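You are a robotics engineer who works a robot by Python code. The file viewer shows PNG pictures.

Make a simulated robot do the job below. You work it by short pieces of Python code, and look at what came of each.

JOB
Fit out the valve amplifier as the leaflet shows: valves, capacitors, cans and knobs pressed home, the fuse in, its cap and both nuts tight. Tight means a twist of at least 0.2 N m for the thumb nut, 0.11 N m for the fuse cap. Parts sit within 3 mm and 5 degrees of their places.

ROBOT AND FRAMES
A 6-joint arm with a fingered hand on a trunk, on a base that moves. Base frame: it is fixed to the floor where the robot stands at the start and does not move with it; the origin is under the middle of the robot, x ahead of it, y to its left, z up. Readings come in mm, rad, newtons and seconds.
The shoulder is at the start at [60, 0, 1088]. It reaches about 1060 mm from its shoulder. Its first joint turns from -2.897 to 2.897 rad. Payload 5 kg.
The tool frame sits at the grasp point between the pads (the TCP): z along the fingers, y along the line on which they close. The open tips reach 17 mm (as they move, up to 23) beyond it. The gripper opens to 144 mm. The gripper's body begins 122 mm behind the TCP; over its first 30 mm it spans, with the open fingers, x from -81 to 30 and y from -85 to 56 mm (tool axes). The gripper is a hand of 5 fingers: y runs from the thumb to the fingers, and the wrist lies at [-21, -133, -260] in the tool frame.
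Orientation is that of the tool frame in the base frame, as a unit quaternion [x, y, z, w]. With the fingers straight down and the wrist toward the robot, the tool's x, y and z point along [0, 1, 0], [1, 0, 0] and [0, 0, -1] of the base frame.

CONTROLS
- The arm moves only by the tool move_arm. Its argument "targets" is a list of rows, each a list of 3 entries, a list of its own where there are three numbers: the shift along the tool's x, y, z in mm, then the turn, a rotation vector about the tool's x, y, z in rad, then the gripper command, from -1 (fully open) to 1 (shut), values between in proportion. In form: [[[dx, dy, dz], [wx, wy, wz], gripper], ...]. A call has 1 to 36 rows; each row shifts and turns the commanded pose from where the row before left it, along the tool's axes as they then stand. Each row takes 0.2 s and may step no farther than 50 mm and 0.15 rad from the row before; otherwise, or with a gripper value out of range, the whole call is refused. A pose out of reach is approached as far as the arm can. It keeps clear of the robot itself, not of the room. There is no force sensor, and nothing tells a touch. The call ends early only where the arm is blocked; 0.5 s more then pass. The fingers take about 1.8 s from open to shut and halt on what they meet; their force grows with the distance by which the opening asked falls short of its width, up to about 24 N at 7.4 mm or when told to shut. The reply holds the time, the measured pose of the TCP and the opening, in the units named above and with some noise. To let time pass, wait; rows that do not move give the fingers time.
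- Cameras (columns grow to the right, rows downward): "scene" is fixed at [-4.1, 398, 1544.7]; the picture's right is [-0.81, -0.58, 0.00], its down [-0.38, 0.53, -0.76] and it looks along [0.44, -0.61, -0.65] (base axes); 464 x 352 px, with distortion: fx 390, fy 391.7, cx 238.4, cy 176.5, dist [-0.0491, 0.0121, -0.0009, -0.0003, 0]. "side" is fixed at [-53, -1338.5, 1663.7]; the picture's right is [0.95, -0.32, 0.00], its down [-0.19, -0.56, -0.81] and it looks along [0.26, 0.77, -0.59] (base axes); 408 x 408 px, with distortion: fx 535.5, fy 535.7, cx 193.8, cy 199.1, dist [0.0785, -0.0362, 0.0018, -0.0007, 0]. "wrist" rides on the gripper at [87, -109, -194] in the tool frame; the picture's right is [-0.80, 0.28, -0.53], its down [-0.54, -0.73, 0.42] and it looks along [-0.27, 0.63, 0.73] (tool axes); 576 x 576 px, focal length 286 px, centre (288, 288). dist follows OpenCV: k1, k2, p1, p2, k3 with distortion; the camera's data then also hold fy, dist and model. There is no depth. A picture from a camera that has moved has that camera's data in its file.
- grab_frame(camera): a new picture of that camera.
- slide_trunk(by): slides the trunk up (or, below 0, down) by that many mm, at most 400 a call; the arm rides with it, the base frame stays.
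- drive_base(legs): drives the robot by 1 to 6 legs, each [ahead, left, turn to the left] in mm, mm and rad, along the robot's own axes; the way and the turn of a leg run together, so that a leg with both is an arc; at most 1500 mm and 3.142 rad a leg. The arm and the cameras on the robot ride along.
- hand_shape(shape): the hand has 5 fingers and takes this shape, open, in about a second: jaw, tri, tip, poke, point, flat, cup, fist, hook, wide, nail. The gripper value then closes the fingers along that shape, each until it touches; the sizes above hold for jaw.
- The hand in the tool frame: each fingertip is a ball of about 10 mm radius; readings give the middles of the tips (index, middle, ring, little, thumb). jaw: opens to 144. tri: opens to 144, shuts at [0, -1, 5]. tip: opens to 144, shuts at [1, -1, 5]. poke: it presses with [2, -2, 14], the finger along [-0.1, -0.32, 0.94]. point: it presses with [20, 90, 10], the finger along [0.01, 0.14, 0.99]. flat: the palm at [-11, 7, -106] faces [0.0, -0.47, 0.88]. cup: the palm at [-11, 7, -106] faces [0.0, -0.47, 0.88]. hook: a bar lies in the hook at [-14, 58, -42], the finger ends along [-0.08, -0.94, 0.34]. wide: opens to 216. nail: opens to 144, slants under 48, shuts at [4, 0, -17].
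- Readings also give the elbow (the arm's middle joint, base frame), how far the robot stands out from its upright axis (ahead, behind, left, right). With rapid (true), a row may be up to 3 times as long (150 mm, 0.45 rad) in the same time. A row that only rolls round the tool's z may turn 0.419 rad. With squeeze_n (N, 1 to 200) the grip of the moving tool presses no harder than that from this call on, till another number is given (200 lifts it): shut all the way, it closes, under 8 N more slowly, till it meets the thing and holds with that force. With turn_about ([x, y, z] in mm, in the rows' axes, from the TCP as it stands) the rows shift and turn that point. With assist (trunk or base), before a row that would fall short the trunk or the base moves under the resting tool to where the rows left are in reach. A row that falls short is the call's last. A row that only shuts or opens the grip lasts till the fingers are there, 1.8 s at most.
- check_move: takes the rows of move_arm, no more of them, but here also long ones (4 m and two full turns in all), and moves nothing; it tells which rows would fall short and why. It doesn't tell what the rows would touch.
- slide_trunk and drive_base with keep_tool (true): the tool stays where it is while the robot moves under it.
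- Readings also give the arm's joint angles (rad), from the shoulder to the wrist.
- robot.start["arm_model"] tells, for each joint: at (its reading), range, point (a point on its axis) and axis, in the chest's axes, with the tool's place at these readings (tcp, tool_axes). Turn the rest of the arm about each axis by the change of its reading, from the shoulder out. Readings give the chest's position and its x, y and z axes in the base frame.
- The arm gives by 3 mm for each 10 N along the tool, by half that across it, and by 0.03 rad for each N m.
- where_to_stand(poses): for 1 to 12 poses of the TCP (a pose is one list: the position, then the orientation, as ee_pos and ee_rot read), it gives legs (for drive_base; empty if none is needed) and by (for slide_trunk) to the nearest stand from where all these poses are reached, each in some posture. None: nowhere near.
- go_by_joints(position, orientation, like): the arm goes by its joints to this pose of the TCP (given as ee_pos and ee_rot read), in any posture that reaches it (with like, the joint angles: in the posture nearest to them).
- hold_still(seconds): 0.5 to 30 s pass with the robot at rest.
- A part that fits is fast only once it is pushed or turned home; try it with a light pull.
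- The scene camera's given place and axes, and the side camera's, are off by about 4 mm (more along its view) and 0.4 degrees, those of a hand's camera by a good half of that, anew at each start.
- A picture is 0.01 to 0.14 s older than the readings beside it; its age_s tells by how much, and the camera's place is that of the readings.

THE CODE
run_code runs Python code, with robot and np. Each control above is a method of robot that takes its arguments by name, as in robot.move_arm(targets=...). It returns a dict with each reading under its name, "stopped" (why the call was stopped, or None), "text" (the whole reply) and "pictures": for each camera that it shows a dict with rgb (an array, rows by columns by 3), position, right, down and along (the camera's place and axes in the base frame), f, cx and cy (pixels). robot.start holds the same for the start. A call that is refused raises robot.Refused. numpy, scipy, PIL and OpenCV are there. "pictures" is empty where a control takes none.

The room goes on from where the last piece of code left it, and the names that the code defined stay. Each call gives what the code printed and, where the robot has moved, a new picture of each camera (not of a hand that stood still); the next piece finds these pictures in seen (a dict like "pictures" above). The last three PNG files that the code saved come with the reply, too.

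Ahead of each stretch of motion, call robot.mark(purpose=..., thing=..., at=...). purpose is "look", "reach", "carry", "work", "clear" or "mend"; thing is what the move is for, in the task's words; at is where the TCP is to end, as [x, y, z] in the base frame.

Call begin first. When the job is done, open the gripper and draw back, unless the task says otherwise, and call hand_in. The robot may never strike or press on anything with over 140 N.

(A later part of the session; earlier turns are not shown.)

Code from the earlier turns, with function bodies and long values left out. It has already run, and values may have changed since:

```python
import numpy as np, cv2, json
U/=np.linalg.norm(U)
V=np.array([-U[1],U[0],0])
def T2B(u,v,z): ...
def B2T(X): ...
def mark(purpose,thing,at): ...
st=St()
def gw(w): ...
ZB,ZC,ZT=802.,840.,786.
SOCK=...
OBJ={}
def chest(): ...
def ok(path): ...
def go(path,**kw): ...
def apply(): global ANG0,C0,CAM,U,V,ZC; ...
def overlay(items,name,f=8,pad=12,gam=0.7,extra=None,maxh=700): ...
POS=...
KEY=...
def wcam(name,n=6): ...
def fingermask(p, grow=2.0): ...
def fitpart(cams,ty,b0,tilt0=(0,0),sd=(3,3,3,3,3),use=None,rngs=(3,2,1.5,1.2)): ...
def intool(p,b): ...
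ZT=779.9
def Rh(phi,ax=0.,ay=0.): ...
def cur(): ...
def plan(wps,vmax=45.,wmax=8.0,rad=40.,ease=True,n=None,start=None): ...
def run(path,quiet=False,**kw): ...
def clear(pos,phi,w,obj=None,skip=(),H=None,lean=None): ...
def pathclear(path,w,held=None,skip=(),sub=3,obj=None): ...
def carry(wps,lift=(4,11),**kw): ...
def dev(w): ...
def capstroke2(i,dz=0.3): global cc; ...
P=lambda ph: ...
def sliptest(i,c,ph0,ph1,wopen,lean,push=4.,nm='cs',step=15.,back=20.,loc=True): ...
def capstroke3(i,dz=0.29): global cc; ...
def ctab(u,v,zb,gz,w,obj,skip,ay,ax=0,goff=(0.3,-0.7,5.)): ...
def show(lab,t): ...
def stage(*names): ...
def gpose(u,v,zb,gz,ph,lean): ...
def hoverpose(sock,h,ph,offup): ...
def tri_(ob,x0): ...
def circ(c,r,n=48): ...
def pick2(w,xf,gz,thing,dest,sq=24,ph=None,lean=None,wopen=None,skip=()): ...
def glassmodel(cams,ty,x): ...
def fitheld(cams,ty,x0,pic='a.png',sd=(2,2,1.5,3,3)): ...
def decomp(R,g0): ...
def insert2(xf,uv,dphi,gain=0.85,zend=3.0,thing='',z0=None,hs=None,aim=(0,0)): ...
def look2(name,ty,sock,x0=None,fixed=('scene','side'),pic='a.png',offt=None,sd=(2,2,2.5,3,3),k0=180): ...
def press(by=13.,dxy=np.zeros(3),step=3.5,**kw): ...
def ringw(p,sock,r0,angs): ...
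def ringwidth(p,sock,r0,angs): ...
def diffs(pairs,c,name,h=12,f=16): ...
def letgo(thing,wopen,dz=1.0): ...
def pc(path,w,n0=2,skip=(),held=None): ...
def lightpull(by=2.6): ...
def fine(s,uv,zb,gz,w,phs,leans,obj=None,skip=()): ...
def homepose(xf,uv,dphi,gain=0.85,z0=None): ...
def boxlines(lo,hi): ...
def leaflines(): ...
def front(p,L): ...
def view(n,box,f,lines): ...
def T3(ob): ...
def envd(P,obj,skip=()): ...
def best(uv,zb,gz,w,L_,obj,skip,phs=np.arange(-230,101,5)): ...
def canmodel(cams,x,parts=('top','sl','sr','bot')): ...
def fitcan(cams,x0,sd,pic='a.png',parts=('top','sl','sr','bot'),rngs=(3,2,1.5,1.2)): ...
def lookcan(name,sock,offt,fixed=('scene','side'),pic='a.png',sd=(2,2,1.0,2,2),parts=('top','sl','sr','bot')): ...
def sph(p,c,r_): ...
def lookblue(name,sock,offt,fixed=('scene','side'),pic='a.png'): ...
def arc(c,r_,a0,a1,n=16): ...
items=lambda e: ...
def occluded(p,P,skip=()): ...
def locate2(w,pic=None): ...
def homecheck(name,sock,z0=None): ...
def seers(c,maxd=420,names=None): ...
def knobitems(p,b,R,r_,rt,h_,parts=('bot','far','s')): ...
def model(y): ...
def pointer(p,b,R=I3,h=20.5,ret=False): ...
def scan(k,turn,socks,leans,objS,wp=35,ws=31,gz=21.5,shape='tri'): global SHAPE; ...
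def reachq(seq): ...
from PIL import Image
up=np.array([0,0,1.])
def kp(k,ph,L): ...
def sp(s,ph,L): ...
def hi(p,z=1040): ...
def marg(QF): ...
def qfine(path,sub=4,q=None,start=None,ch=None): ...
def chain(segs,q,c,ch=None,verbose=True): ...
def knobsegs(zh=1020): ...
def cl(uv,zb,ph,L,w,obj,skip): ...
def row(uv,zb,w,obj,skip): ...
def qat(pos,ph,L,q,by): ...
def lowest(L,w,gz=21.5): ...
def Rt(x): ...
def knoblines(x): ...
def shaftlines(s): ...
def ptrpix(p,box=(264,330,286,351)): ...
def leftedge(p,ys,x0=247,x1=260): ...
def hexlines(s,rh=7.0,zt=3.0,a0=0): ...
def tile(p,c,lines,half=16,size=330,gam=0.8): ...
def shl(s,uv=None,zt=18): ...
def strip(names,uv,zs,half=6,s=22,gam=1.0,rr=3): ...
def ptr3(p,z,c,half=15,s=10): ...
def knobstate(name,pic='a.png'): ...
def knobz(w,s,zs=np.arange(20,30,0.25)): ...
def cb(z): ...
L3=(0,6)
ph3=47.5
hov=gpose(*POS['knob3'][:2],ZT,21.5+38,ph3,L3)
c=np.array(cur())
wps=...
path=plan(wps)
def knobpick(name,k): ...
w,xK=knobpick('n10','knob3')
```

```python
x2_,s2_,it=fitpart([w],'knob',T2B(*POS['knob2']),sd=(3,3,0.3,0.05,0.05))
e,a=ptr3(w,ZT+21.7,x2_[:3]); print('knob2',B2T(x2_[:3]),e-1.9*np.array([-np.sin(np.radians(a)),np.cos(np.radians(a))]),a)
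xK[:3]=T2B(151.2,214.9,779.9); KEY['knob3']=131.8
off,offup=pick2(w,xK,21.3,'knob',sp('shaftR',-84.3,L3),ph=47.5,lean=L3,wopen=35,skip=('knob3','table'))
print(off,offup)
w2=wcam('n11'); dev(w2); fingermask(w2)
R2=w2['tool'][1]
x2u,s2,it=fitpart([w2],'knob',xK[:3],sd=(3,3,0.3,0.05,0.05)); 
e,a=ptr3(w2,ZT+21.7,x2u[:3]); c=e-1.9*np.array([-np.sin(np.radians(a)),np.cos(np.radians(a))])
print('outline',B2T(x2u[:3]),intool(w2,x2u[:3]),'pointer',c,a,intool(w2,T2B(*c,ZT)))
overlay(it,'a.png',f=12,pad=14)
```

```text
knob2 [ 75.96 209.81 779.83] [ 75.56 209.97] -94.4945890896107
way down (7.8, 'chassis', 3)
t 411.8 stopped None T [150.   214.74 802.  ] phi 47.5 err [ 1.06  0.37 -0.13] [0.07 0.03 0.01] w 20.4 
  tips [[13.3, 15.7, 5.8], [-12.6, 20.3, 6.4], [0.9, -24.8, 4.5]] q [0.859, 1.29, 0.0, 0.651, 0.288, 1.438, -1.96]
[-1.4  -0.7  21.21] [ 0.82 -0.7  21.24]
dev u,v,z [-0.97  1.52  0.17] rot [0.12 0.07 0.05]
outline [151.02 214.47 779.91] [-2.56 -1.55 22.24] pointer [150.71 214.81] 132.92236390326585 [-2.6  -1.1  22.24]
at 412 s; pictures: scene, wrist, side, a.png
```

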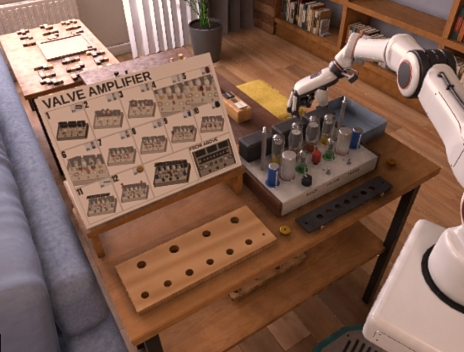

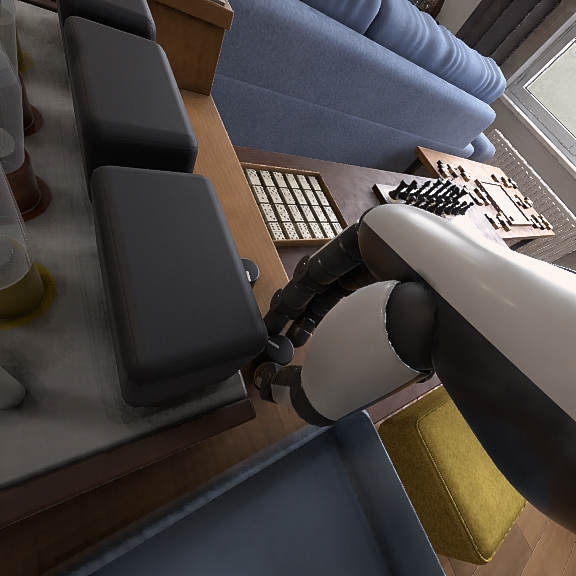

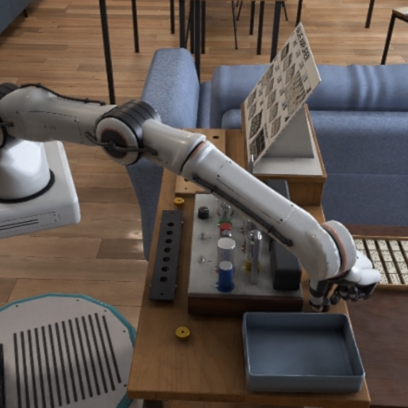

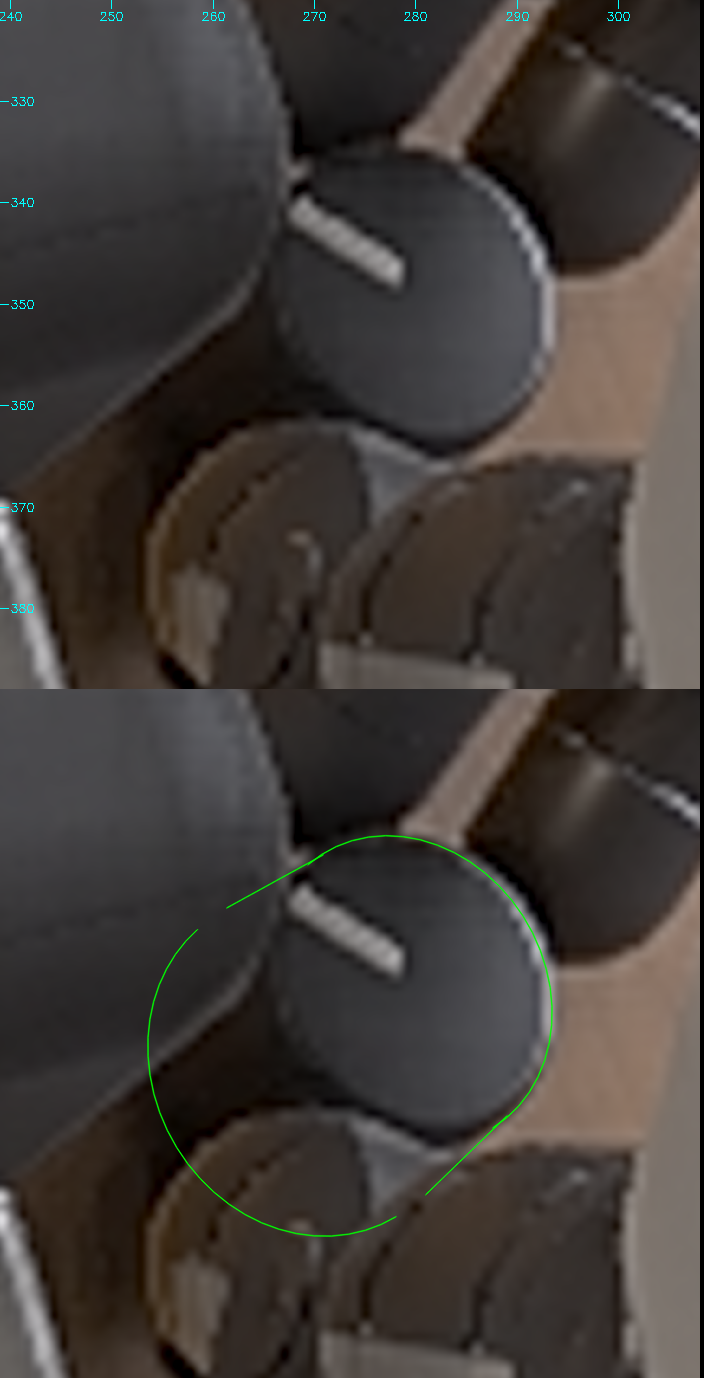

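```python
OBJ.pop('knob3',None)
offm=np.array([-2.0,-0.9,22.2]); phs=-85.0
hp=T2B(*SOCK['shaftR'],ZC+22)-Rh(phs,*L3)@offm-(0.6*U+1.0*V+0.4*up)
wps=[(hi(st.p,1015),st.phi-1,1.0,60,L3),(hi(hp,1015),phs+2,1.0,70,L3),(hp,phs,1.0,0,L3)]
path=[np.r_[st.p,st.phi,1.0,st.lean]]+carry(wps)
print(len(path),pathclear(path,22,('knob',offup),skip=('table','shaftR')),marg(qfine(path)[1]))
for k in range(0,len(path),1): 
    pass
```

```text
27 ((9.4, 'chassis', 0), (20.1, 'post1', 16)) (0.26, np.int64(3))
at 412 s; pictures: none, as the robot has not moved
```

```python
mark('carry','knob',sp('shaftR',phs,L3))
go(path)
w=wcam('n12'); locate2(w); dev(w); fingermask(w)
print(ptrpix(CAM['n11'],(262,332,286,354)),ptrpix(w,(262,332,286,354)))
t,R=w['tool']; b0=t+R@offm; top=b0+R@(R2.T@up)*21.7
e,a=ptr3(w,top[2],top); print('by hand',B2T(b0)-[0,0,ZC],'top by pointer',e-1.9*np.array([-np.sin(np.radians(a)),np.cos(np.radians(a))]),a)
xK3,sK,it=fitpart([w],'knob',b0,sd=(2,2,0.4,3,3))
print('outline',B2T(xK3[:3])-[0,0,ZC],xK3[3:],sK,intool(w,xK3[:3]))
overlay(it,'a.png',f=14,pad=14)
```

```text
t 418.4 stopped None T [ 81.21 -54.44 882.6 ] phi -85.0 err [-0.5  -0.75  0.44] [0.16 0.07 0.24] w 15.2 
  tips [[13.3, 12.6, 4.4], [-13.1, 15.9, 5.2], [0.6, -21.0, 3.5]] q [0.433, 0.213, 0.0, 2.3, -1.281, 0.846, 2.084]
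locate2 11 [ 0.89 -0.6   0.88  0.06 -0.03 -0.08] [0.09 0.1  0.22]
dev u,v,z [0.81 1.6  1.82] rot [0.21 0.01 0.19]
(array([273.7 , 344.01]), np.float64(32.9)) (array([273.65, 343.48]), np.float64(34.0))
by hand [ 80.13 -52.44  23.42] top by pointer [ 80.19 -53.35] -0.6934990233152685
outline [ 80.18 -53.51  23.42] [2.48 1.36] [0.26 0.54 0.4  2.31 1.52] [-3.06 -0.95 22.1 ]
at 418 s; pictures: scene, wrist, side, a.png
```

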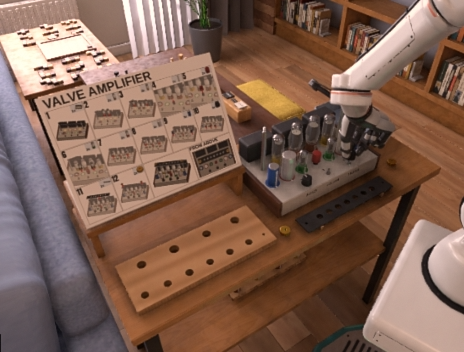

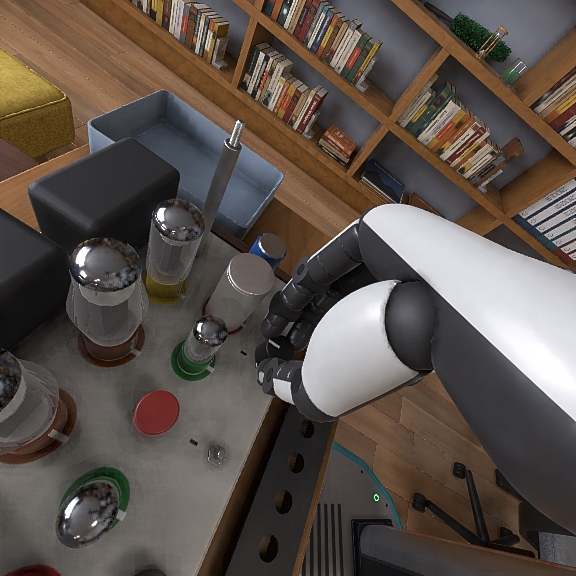

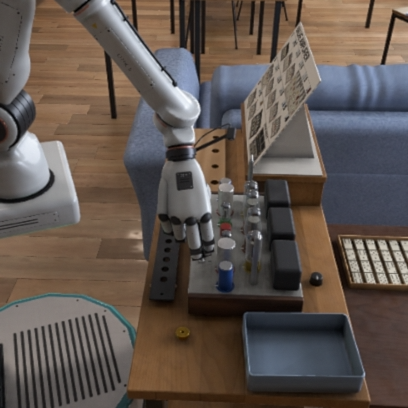

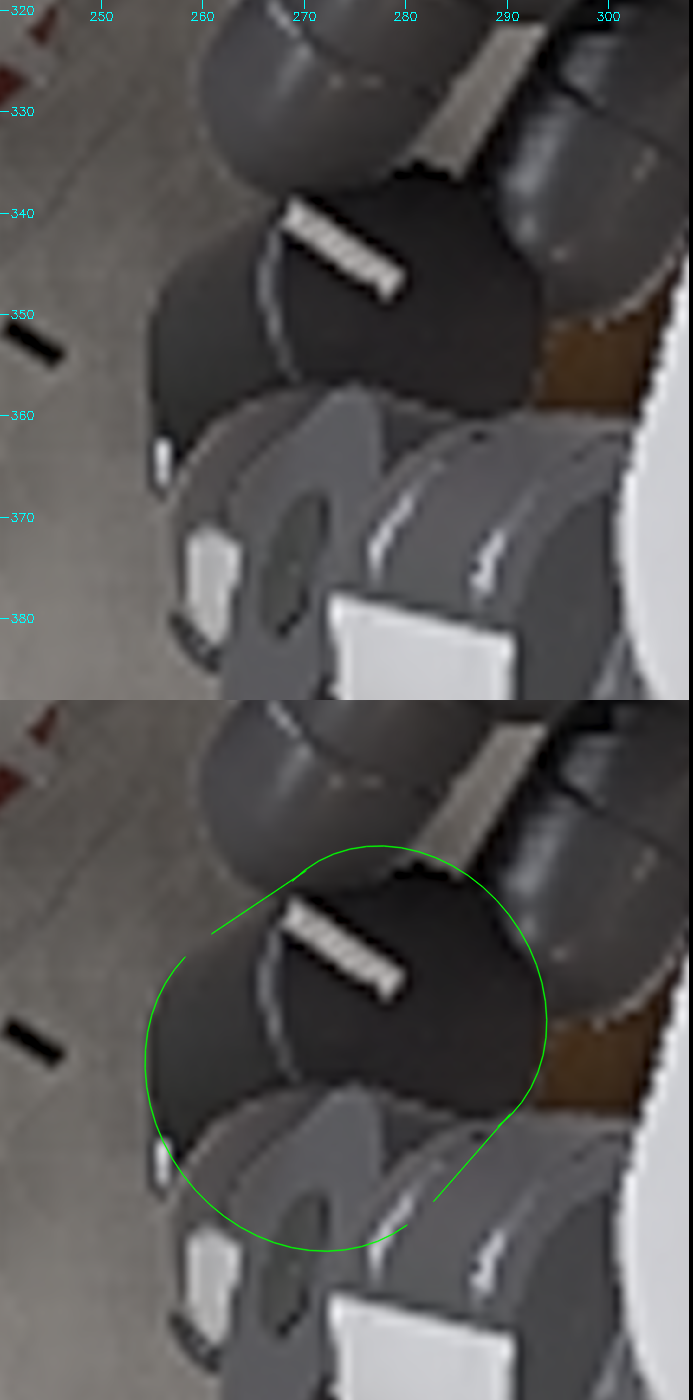

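```python
a=strip(['u','t','s','b4','b3','r10','q'],SOCK['shaftR'],[ZC+16.7])
b=strip(['b4','r10','k5','u','k11','q','n12'],SOCK['shaftM'],[ZC+16.7])
Image.fromarray(np.vstack([a,b])).save('a.png')
```

```text
at 418 s; pictures: a.png
```

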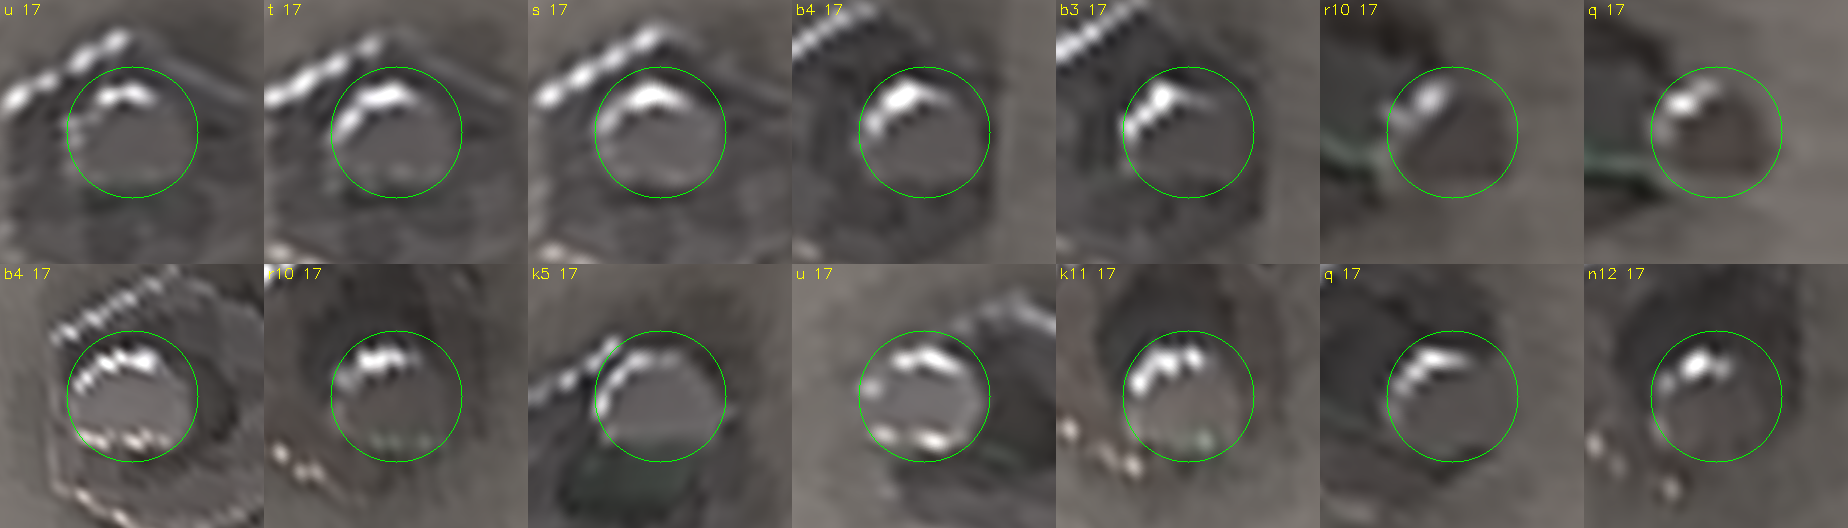

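```python
for s,u in (('shaftL',-80.2),('shaftM',-0.2),('shaftR',79.8)): SOCK[s]=(u,-53.55)
offm=np.array([-2.95,-0.9,22.15])
zb=B2T(w['tool'][0]+w['tool'][1]@offm)[2]-ZC
st.zhome=st.p[2]-zb+2.5   # commanded z at which the foot would be 2.5 above the chassis
p0=st.p.copy()-0.4*U-0.15*V; ph=st.phi+0.5
def cb(z): 
    p=p0.copy(); p[2]=st.zhome-2.5+z; return np.r_[p,ph,1.0,st.lean]
mark('work','knob',cb(3)[:3])
go([cb(z) for z in (20,17,15,13,11,9.5)])
w=knobstate('n13')
```

```text
t 419.9 stopped None T [ 79.85 -53.15 869.  ] phi -84.5 err [ 1.2  -0.38  0.71] [ 0.12 -0.04  0.19] w 15.2 
  tips [[13.3, 12.6, 4.4], [-13.1, 15.9, 5.2], [0.6, -21.0, 3.5]] q [0.431, 0.246, 0.0, 2.304, -1.316, 0.822, 2.138]
locate2 11 [-0.38 -0.41  0.79  0.08 -0.01 -0.02] [0.07 0.08 0.21]
dev u,v,z [0.07 1.78 1.5 ] rot [ 0.19 -0.02  0.19]
cmd bottom 9.5 bottom by hand [ 79.09 -53.35   9.18] top by pointer [ 79.09 -53.39] angle -0.8
at 420 s; pictures: scene, wrist, side, a.png
```

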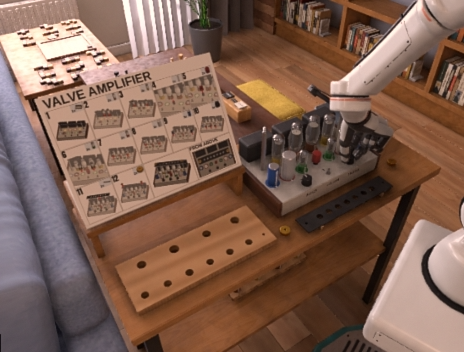

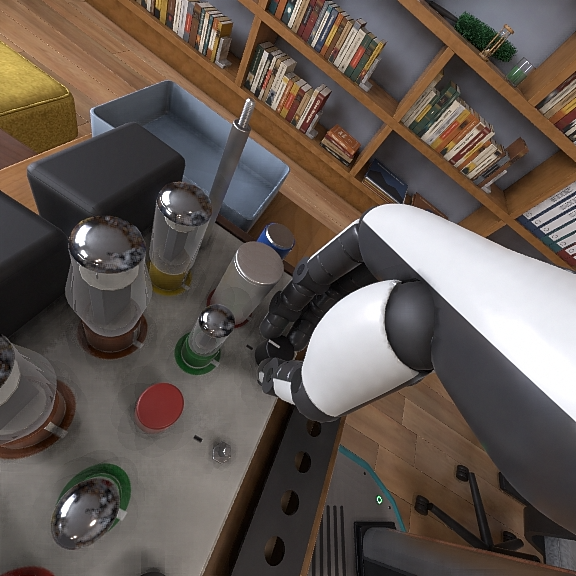

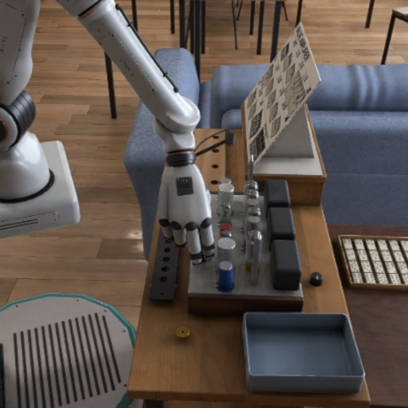

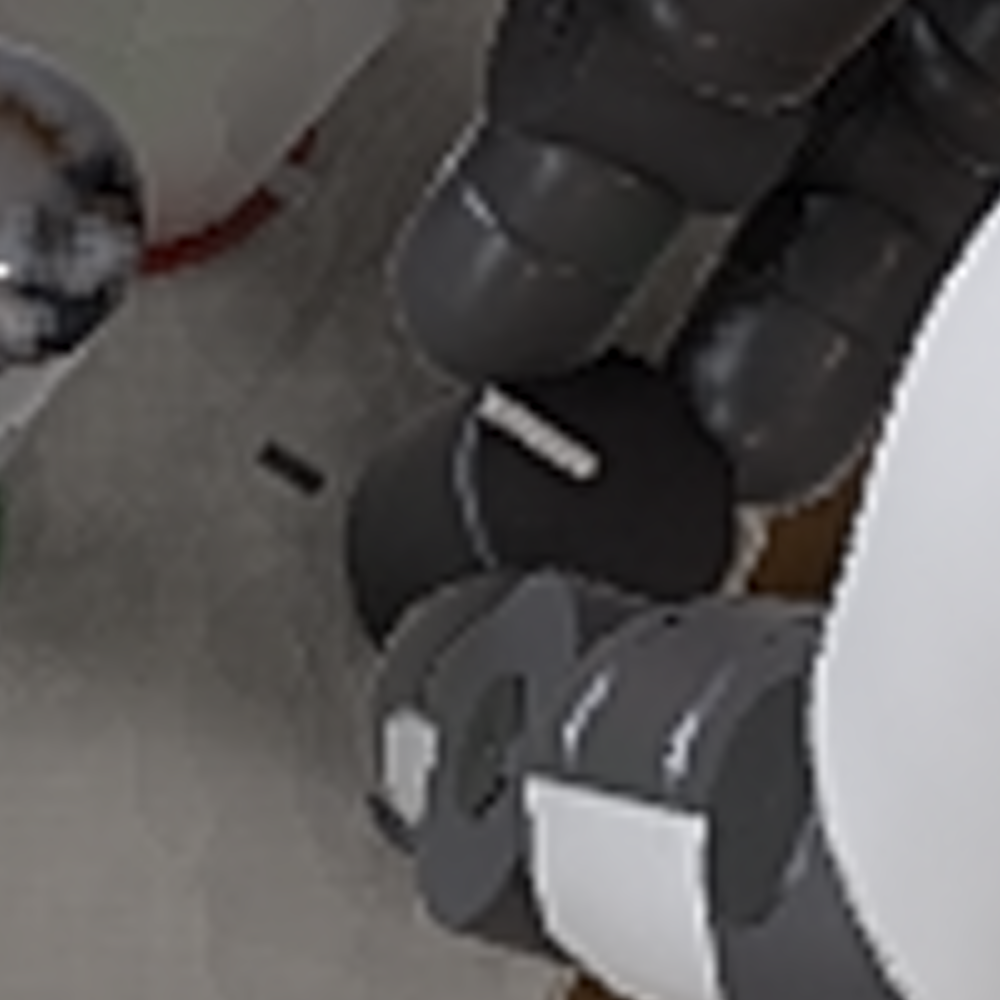

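```python
p0=p0+0.5*U; ph=ph+0.4
go([cb(z) for z in (6,2.5,-1,-4.5,-8,-10.5,-10.5)])
w=knobstate('n14'); print(knobz(w,'shaftR'))
```

```text
t 421.6 stopped None T [ 81.15 -53.18 862.4 ] phi -84.1 err [ 0.88 -1.12 14.11] [-0.27 -0.33 -0.22] w 16.5 
  tips [[12.9, 12.3, 4.6], [-12.6, 16.5, 3.8], [-1.1, -22.0, 4.6]] q [0.435, 0.267, 0.0, 2.306, -1.346, 0.806, 2.183]
locate2 10 [ 0.78 -0.21  0.81  0.03 -0.02 -0.04] [0.06 0.08 0.22]
dev u,v,z [ 0.18  2.17 14.6 ] rot [-0.19 -0.36 -0.19]
cmd bottom -10.5 bottom by hand [ 79.79 -52.78   2.27] top by pointer [ 80.55 -54.19] angle 0.6
(np.float64(0.27), 'bottom', np.float64(3.8000000000000007), array([ 79.65, -53.78]), np.float64(0.3))
at 422 s; pictures: scene, wrist, side, a.png
```

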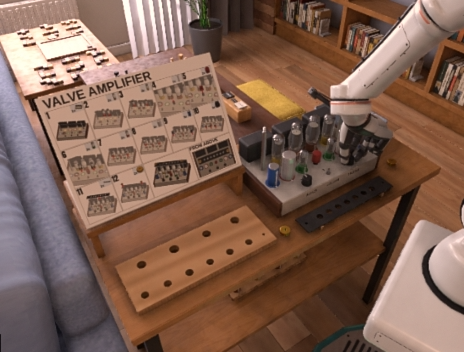

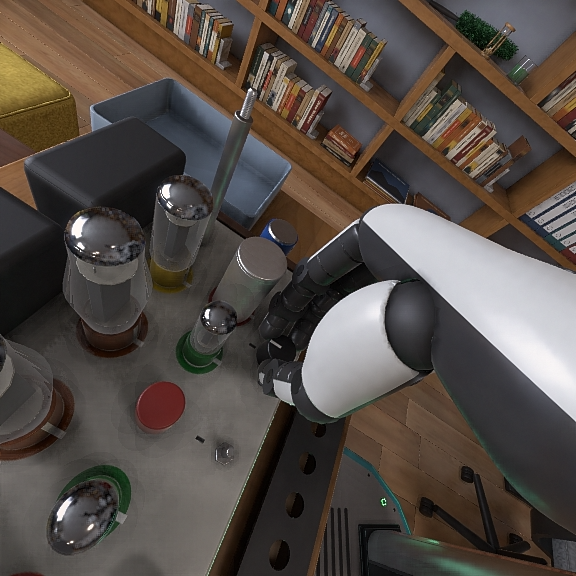

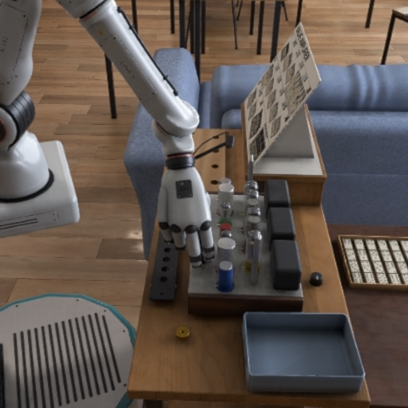

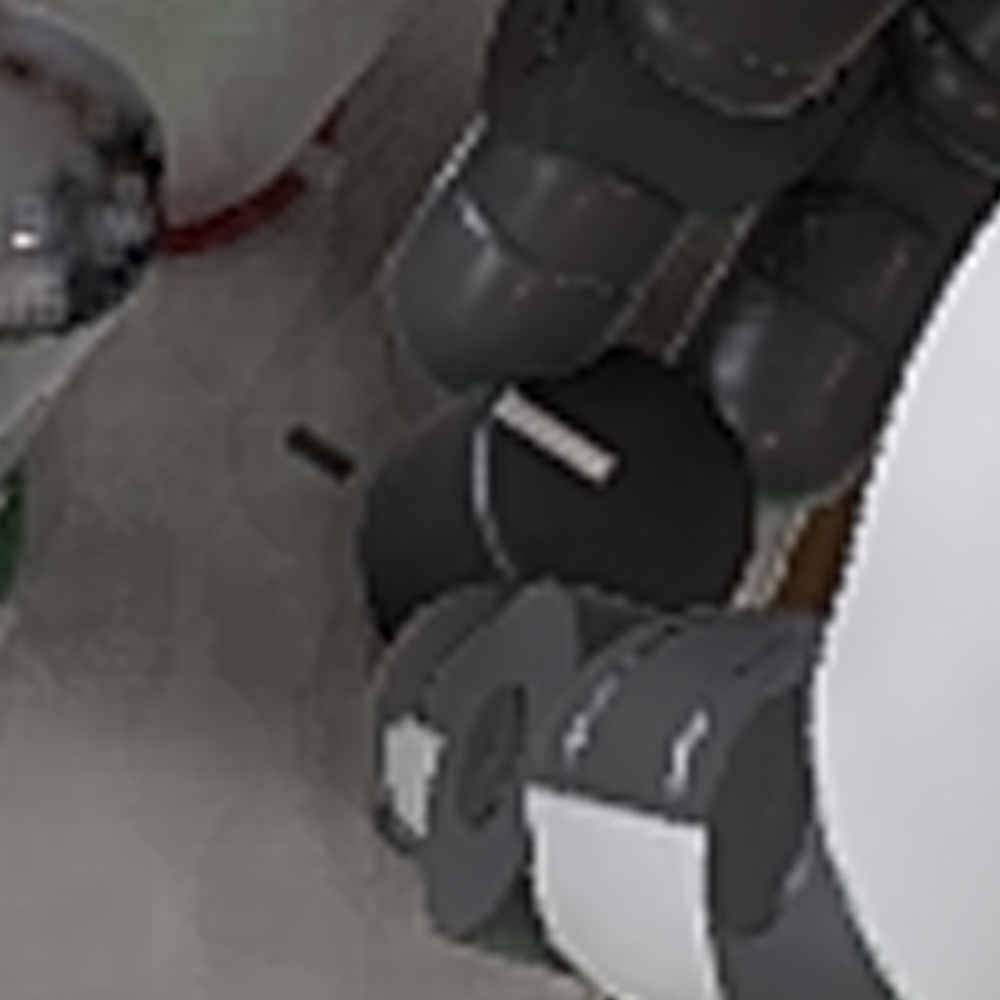

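```python
go([cb(z) for z in (-4,2,4,5.5,6.6)])
w=knobstate('n15'); print(knobz(w,'shaftR'))
```

```text
t 422.8 stopped None T [ 79.56 -54.33 865.5 ] phi -84.1 err [0.38 0.78 0.11] [ 0.14  0.08 -0.19] w 15.3 
  tips [[12.9, 12.3, 4.6], [-12.7, 16.0, 4.8], [-1.0, -20.6, 4.2]] q [0.433, 0.257, 0.0, 2.306, -1.326, 0.815, 2.154]
locate2 11 [ 1.04 -1.18 -0.13  0.09 -0.    0.05] [0.06 0.08 0.21]
dev u,v,z [-0.17  1.72  0.03] rot [ 0.19  0.11 -0.15]
cmd bottom 6.6 bottom by hand [ 79.37 -53.45   4.81] top by pointer [ 79.16 -53.65] angle -0.1
(np.float64(0.37), 'bottom', np.float64(4.050000000000001), array([ 79.59, -53.86]), np.float64(-0.1))
at 423 s; pictures: scene, wrist, side, a.png
```

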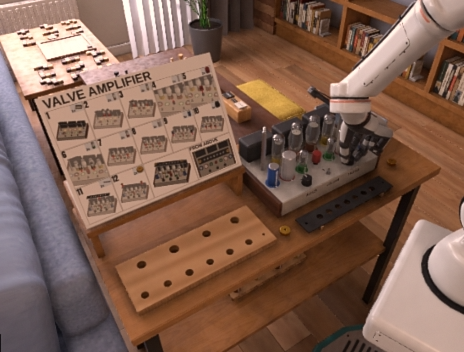

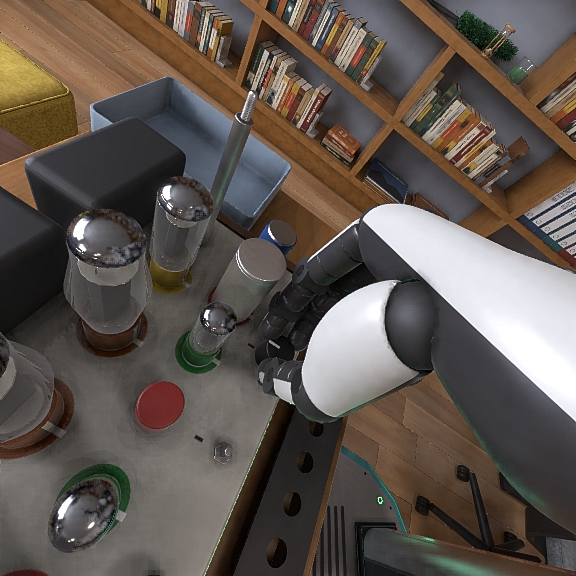

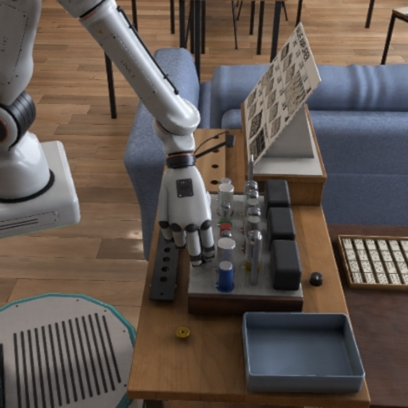

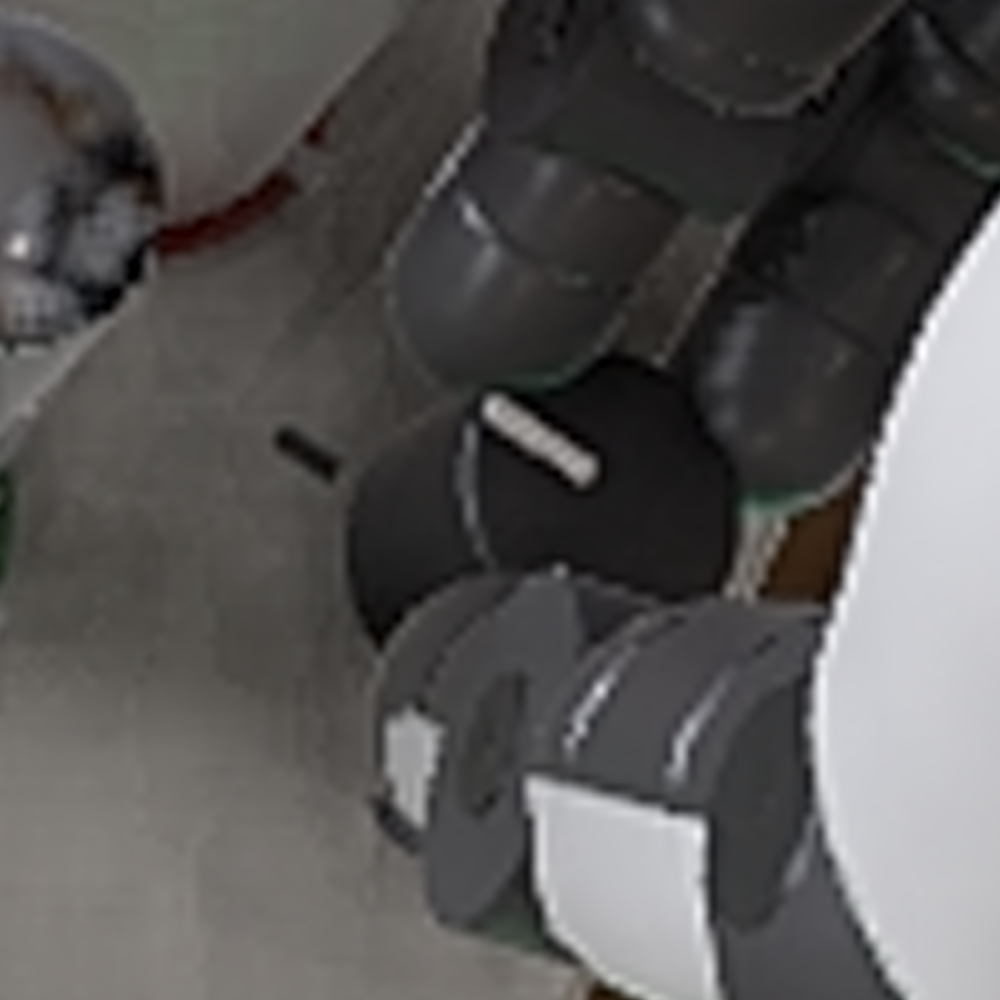

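```python
OBJ['shaftR']=['knob',79.8,-53.55,ZC+3.5]
POS['knob2']=(75.6,209.8,779.9); OBJ['knob2']=['knob',75.6,209.8,779.9]
c0,h0=chest()
res=[]
for ph in np.arange(46,60,2.):
  for ax in (0,2,4,6):
    for ay in (-3,0,3,6,9):
        L=(ax,ay)
        cp=cl(POS['knob2'],ZT,ph,L,34,OBJ,('knob2','table'))
        if cp[0]<4.5: continue
        cs=cl(SOCK['shaftM'],ZC+3,ph-265.5,L,28,OBJ,('shaftM','chassis'))
        qs=[qat(sp('shaftM',ph-265.5,L)-up*12,ph-265.5,L,[0.54,0.6,0,1.69,-0.32,1.63,3.0],by)[0][6] for by in (-150,-100,0)]
        res.append((min(cp[0],cs[0]),ph,L,cp,cs,np.round(qs,2),lowest(L,34)[0],lowest(L,34)[3]))
res.sort(key=lambda r:-r[0])
for r in res[:22]: print(r)
```

```text
(7.2, np.float64(48.0), (6, 6), (7.2, 'trafo'), (7.2, 'cap'), array([2.96, 3.02, 3.1 ]), np.float64(2.3), array([15.1, 13.4, 19.5]))
(6.0, np.float64(50.0), (6, 6), (8.7, 'trafo'), (6.0, 'cap'), array([2.93, 2.99, 3.08]), np.float64(2.3), array([15.1, 13.4, 19.5]))
(5.8, np.float64(46.0), (6, 6), (5.8, 'trafo'), (6.4, 'greenL'), array([2.99, 3.04, 3.12]), np.float64(2.3), array([15.1, 13.4, 19.5]))
(5.8, np.float64(52.0), (6, 3), (7.0, 'trafo'), (5.8, 'cap'), array([2.87, 2.93, 3.01]), np.float64(3.0), array([14.5, 14.1, 19.5]))
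(5.6, np.float64(50.0), (6, 3), (5.6, 'trafo'), (7.0, 'cap'), array([2.9 , 2.95, 3.03]), np.float64(3.0), array([14.5, 14.1, 19.5]))
(5.5, np.float64(50.0), (4, 6), (6.9, 'trafo'), (5.5, 'cap'), array([2.9 , 2.96, 3.04]), np.float64(3.3), array([15.8, 14.1, 18.8]))
(5.3, np.float64(48.0), (4, 6), (5.3, 'trafo'), (6.6, 'greenL'), array([2.92, 2.98, 3.07]), np.float64(3.3), array([15.8, 14.1, 18.8]))
(5.2, np.float64(52.0), (4, 3), (5.2, 'trafo'), (5.2, 'cap'), array([2.83, 2.89, 2.98]), np.float64(3.9), array([15.2, 14.8, 18.8]))
(5.2, np.float64(54.0), (6, 0), (5.2, 'trafo'), (5.5, 'cap'), array([2.8 , 2.86, 2.93]), np.float64(3.7), array([13.8, 14.8, 19.5]))
(5.1, np.float64(50.0), (2, 6), (5.1, 'trafo'), (5.1, 'cap'), array([2.86, 2.92, 3.01]), np.float64(4.2), array([16.5, 14.8, 18.1]))
(4.8, np.float64(52.0), (6, 6), (10.1, 'trafo'), (4.8, 'cap'), array([2.91, 2.97, 3.05]), np.float64(2.3), array([15.1, 13.4, 19.5]))
(4.6, np.float64(54.0), (6, 3), (8.4, 'trafo'), (4.6, 'cap'), array([2.84, 2.9 , 2.98]), np.float64(3.0), array([14.5, 14.1, 19.5]))
(4.4, np.float64(56.0), (6, 0), (6.5, 'trafo'), (4.4, 'cap'), array([2.77, 2.83, 2.91]), np.float64(3.7), array([13.8, 14.8, 19.5]))
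(4.3, np.float64(50.0), (6, 9), (10.6, 'chassis'), (4.3, 'greenL'), array([2.97, 3.03, 3.12]), np.float64(1.6), array([15.7, 12.8, 19.5]))
(4.2, np.float64(52.0), (4, 6), (8.4, 'trafo'), (4.2, 'cap'), array([2.87, 2.93, 3.02]), np.float64(3.3), array([15.8, 14.1, 18.8]))
(4.1, np.float64(58.0), (6, -3), (4.5, 'trafo'), (4.1, 'cap'), array([2.7 , 2.75, 2.83]), np.float64(3.1), array([13.2, 15.5, 19.5]))
(4.0, np.float64(54.0), (4, 3), (6.7, 'trafo'), (4.0, 'cap'), array([2.81, 2.87, 2.95]), np.float64(3.9), array([15.2, 14.8, 18.8]))
(3.8, np.float64(52.0), (2, 6), (6.7, 'trafo'), (3.8, 'cap'), array([2.83, 2.9 , 2.99]), np.float64(4.2), array([16.5, 14.8, 18.1]))
(3.8, np.float64(52.0), (6, 9), (11.8, 'chassis'), (3.8, 'cap'), array([2.94, 3.  , 3.1 ]), np.float64(1.6), array([15.7, 12.8, 19.5]))
(3.7, np.float64(56.0), (4, 0), (4.9, 'trafo'), (3.7, 'cap'), array([2.74, 2.8 , 2.88]), np.float64(4.6), array([14.6, 15.5, 18.8]))
(3.6, np.float64(54.0), (6, 6), (11.6, 'trafo'), (3.6, 'cap'), array([2.88, 2.94, 3.03]), np.float64(2.3), array([15.1, 13.4, 19.5]))
(3.5, np.float64(52.0), (0, 6), (5.0, 'trafo'), (3.5, 'cap'), array([2.79, 2.86, 2.96]), np.float64(5.1), array([17.3, 15.5, 17.4]))
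at 423 s; pictures: none, as the robot has not moved
```

```python
L2=(3,6); ph2=50.0
hov=gpose(*POS['knob2'][:2],ZT,21.5+38,ph2,L2)+0.0
hov=hov-(0.3*U+1.8*V-1.0*up)*0+ (1.0*V)*0
wps=[(st.p+up*55,st.phi,gw(33),25,st.lean),(np.r_[st.p[:2],1015]+10*V,st.phi+15,gw(34),70,L3),(hi(hov,1020),ph2-3,gw(34),60,L2),(hov,ph2,gw(34),0,L2)]
path=plan(wps)
print(len(path),pc(path,34,2,('shaftR','knob2','table')),marg(qfine(path)[1]))
print([ (z,clear(gpose(*POS['knob2'][:2],ZT,21.5+z,ph2,L2),ph2,34,skip=('knob2','table'),lean=L2)) for z in (0,10,20,38,60,90,120)])
print([ (z,clear(gpose(*SOCK['shaftM'],ZC+3,21.5+z,-215.5,L2),-215.5,20,skip=('shaftM','chassis'),lean=L2)) for z in (0,10,20,38,60,90,120)])
print(pathclear([np.r_[st.p,st.phi,gw(33),st.lean]],33,skip=('shaftR',)))
```

```text
23 ((10.6, 'canR', 1), (9.4, 'canR', 0)) (0.26, np.int64(3))
[(0, (6.0, 'trafo')), (10, (6.0, 'trafo')), (20, (6.0, 'trafo')), (38, (10.3, 'trafo')), (60, (15.2, 'trafo')), (90, (18.0, 'trafo')), (120, (29.7, 'trafo'))]
[(0, (5.7, 'cap')), (10, (9.7, 'cap')), (20, (14.0, 'cap')), (38, (21.7, 'greenR')), (60, (36.0, 'greenR')), (90, (55.3, 'greenR')), (120, (74.0, 'brownR'))]
((10.8, 'chassis', 0), (1000000000.0,))
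at 423 s; pictures: none, as the robot has not moved
```

```python
letgo('knob',32,dz=1.5)
hov=gpose(*POS['knob2'][:2],ZT,21.5+42,ph2,L2)+1.0*V
wps=[(st.p+up*55,st.phi,gw(32),25,st.lean),(np.r_[st.p[:2],1015]+10*V,st.phi+15,gw(34),70,L3),(hi(hov,1020),ph2-3,gw(34),60,L2),(hov,ph2,gw(34),0,L2)]
path=plan(wps)
mark('reach','knob',gpose(*POS['knob2'][:2],ZT,21.5,ph2,L2))
go(path)
w,xK=knobpick('n16','knob2')
```

```text
t 429.5 stopped None T [ 75.16 212.7  843.3 ] phi 50.0 err [ 0.69 -0.02  0.  ] [ 0.12  0.02 -0.07] w 33.8 
  tips [[12.4, 26.8, 6.1], [-11.7, 26.7, 6.3], [-0.5, -27.6, 3.4]] q [0.749, 1.093, 0.0, 0.899, 0.286, 1.339, -1.878]
dev u,v,z [-0.52  0.92  0.12] rot [ 0.09  0.09 -0.01]
outline [ 74.99 210.28 779.84] [0.2  0.12] by pointer [ 74.68 210.53] angle -92.30788328681062 in tool [-4.8   1.56 63.43]
at 430 s; pictures: scene, wrist, side, a.png
```

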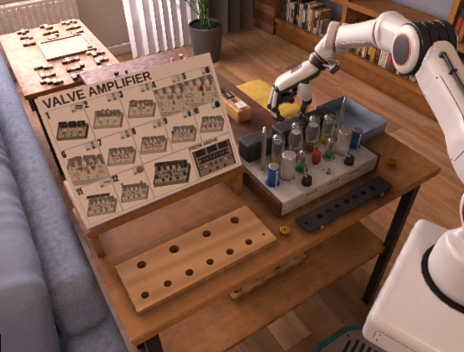

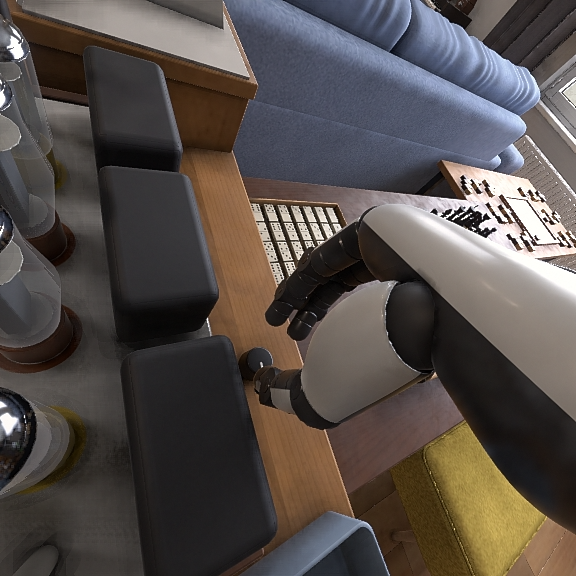

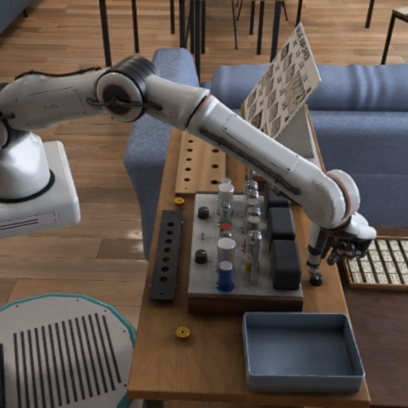

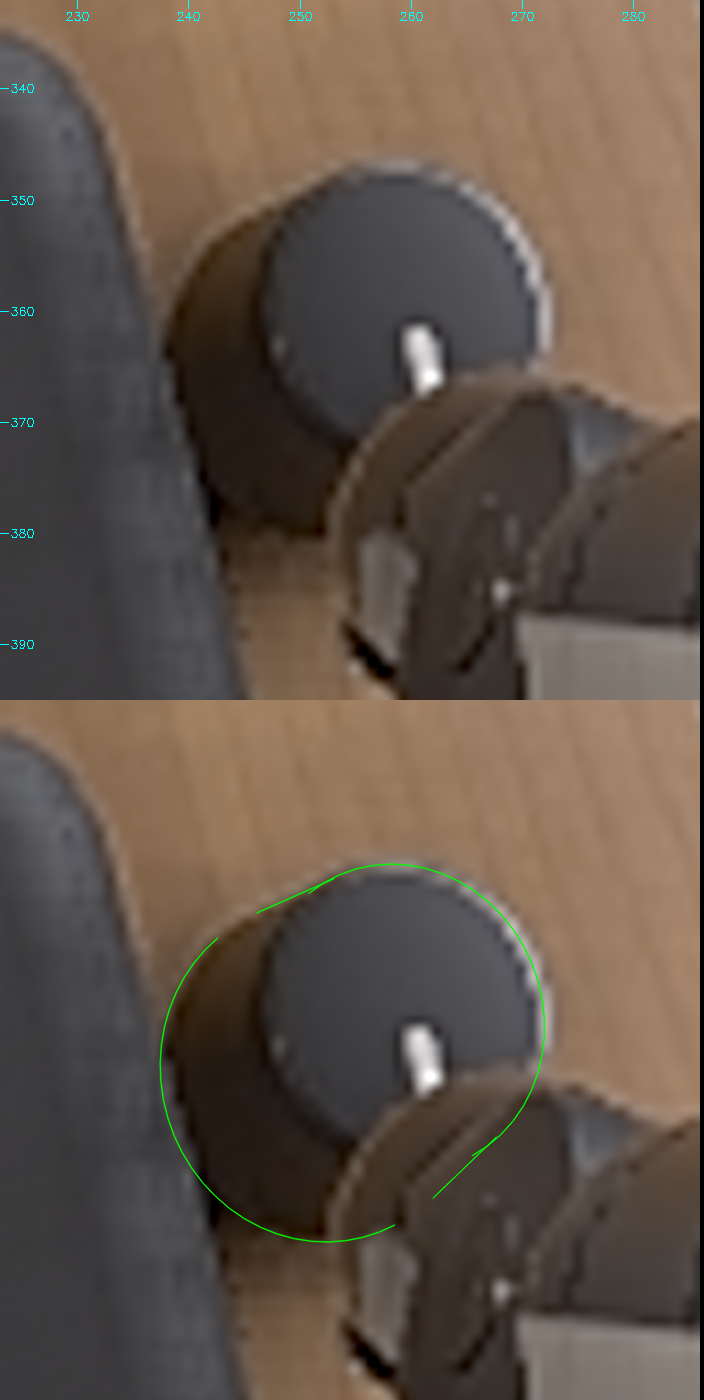

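```python
xK[:3]=T2B(74.9,210.35,779.9)
off,offup=pick2(w,xK,21.2,'knob',sp('shaftM',-215.5,L2),ph=50.0,lean=L2,wopen=34,skip=('knob2','table'))
print(off,offup)
w2=wcam('n17'); dev(w2); fingermask(w2)
R2=w2['tool'][1]
x2u,s2,it=fitpart([w2],'knob',xK[:3],sd=(3,3,0.3,0.05,0.05)); 
print('outline',B2T(x2u[:3]),intool(w2,x2u[:3]),'prior',intool(w2,xK[:3]))
try:
    e,a=ptr3(w2,ZT+21.7,x2u[:3]); c=e-1.9*np.array([-np.sin(np.radians(a)),np.cos(np.radians(a))]); print('pointer',c,a,intool(w2,T2B(*c,ZT)))
except Exception as ex: print(ex)
overlay(it,'a.png',f=12,pad=14)
```

```text
way down (5.6, 'trafo', 1)
t 431.8 stopped None T [ 75.24 211.12 800.9 ] phi 50.0 err [ 0.41 -0.19 -0.01] [ 0.02  0.08 -0.07] w 19.3 
  tips [[12.5, 18.0, 5.0], [-13.5, 17.3, 5.0], [0.3, -20.7, 4.3]] q [0.749, 1.155, 0.0, 0.892, 0.321, 1.286, -1.897]
[-1.39  0.15 21.09] [ 0.82 -0.96 21.1 ]
dev u,v,z [-0.13  1.67  0.79] rot [ 0.02  0.12 -0.04]
outline [ 73.64 211.37 779.91] [-0.64  1.66 21.79] prior [-0.68  0.03 21.88]
pointer [ 73.54 211.61] -95.34226014669903 [-0.75  1.89 21.77]
at 432 s; pictures: scene, wrist, side, a.png
```

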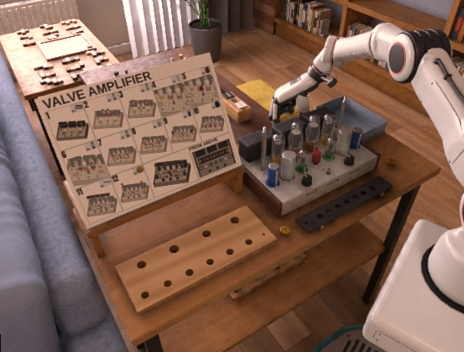

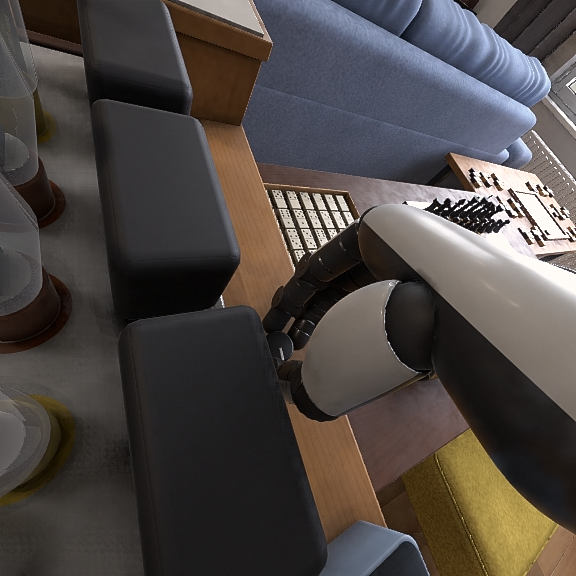

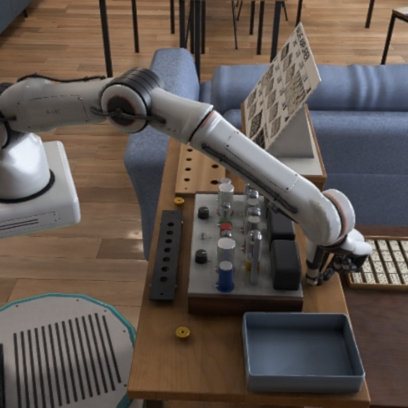

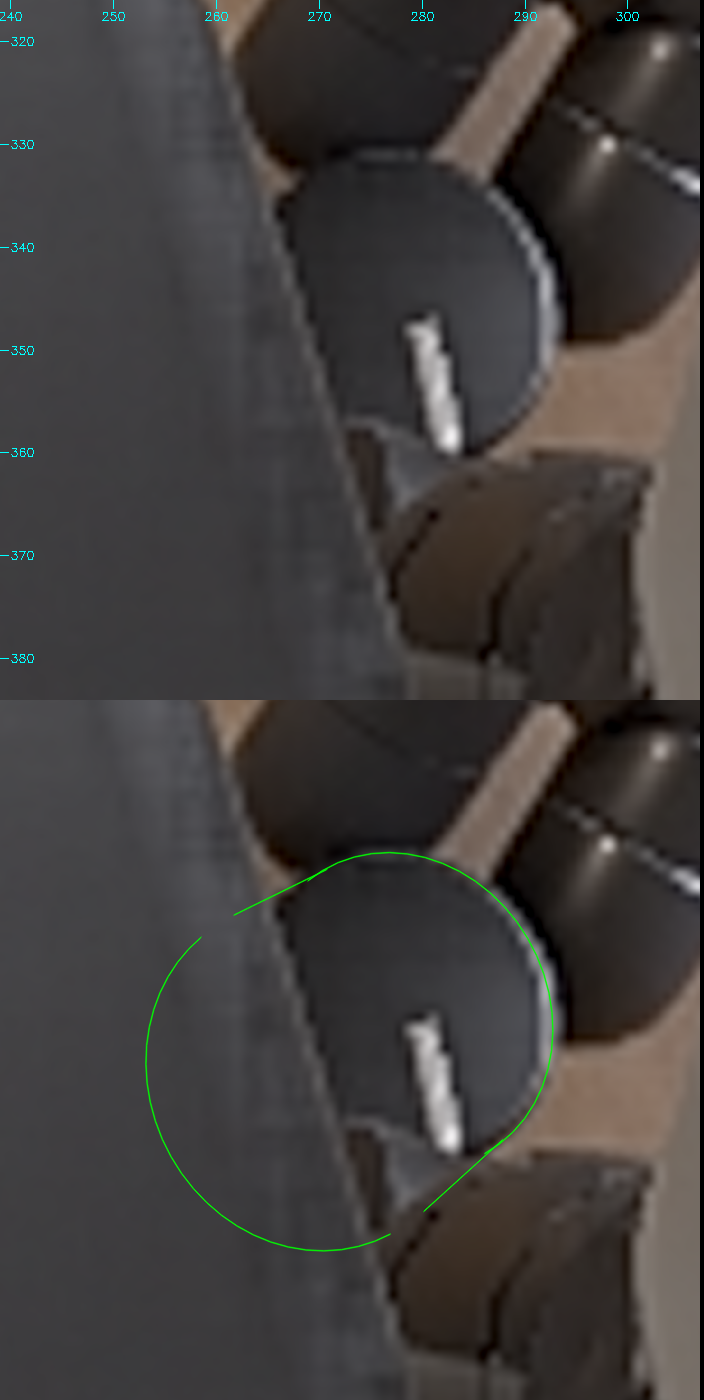

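```python
OBJ.pop('knob2',None)
offm=np.array([-0.7,1.75,21.8]); phs=-214.7
hp=T2B(*SOCK['shaftM'],ZC+23)-Rh(phs,*L2)@offm-(0.3*U+1.2*V+1.0*up)
hp1=hp+up*105
wps=[(hi(st.p,935),st.phi,1.0,30,L2),(T2B(70,190,1020),st.phi-35,1.0,60,L2),(T2B(10,-20,1025),-170,1.0,50,L2),(hp1,phs,1.0,0,L2)]
path=[np.r_[st.p,st.phi,1.0,st.lean]]+carry(wps,wmax=8.4)
Q,QF=qfine(path)
print(len(path),pathclear(path,22,('knob',offup),skip=('table','shaftM')),pc(path,22,7,('table',)),marg(QF),Q[-1].round(2),ok(path))
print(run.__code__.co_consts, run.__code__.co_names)
```

```text
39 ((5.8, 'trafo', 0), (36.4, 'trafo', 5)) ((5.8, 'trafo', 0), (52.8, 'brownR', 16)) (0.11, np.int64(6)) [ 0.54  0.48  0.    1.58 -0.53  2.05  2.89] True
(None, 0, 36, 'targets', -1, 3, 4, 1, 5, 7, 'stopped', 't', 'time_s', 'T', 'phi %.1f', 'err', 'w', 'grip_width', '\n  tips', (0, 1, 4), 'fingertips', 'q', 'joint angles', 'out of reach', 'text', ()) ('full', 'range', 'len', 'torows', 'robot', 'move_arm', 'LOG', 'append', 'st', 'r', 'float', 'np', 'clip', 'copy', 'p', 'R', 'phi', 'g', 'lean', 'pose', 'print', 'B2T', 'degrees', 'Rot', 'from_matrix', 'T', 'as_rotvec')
at 432 s; pictures: scene, wrist, side
```

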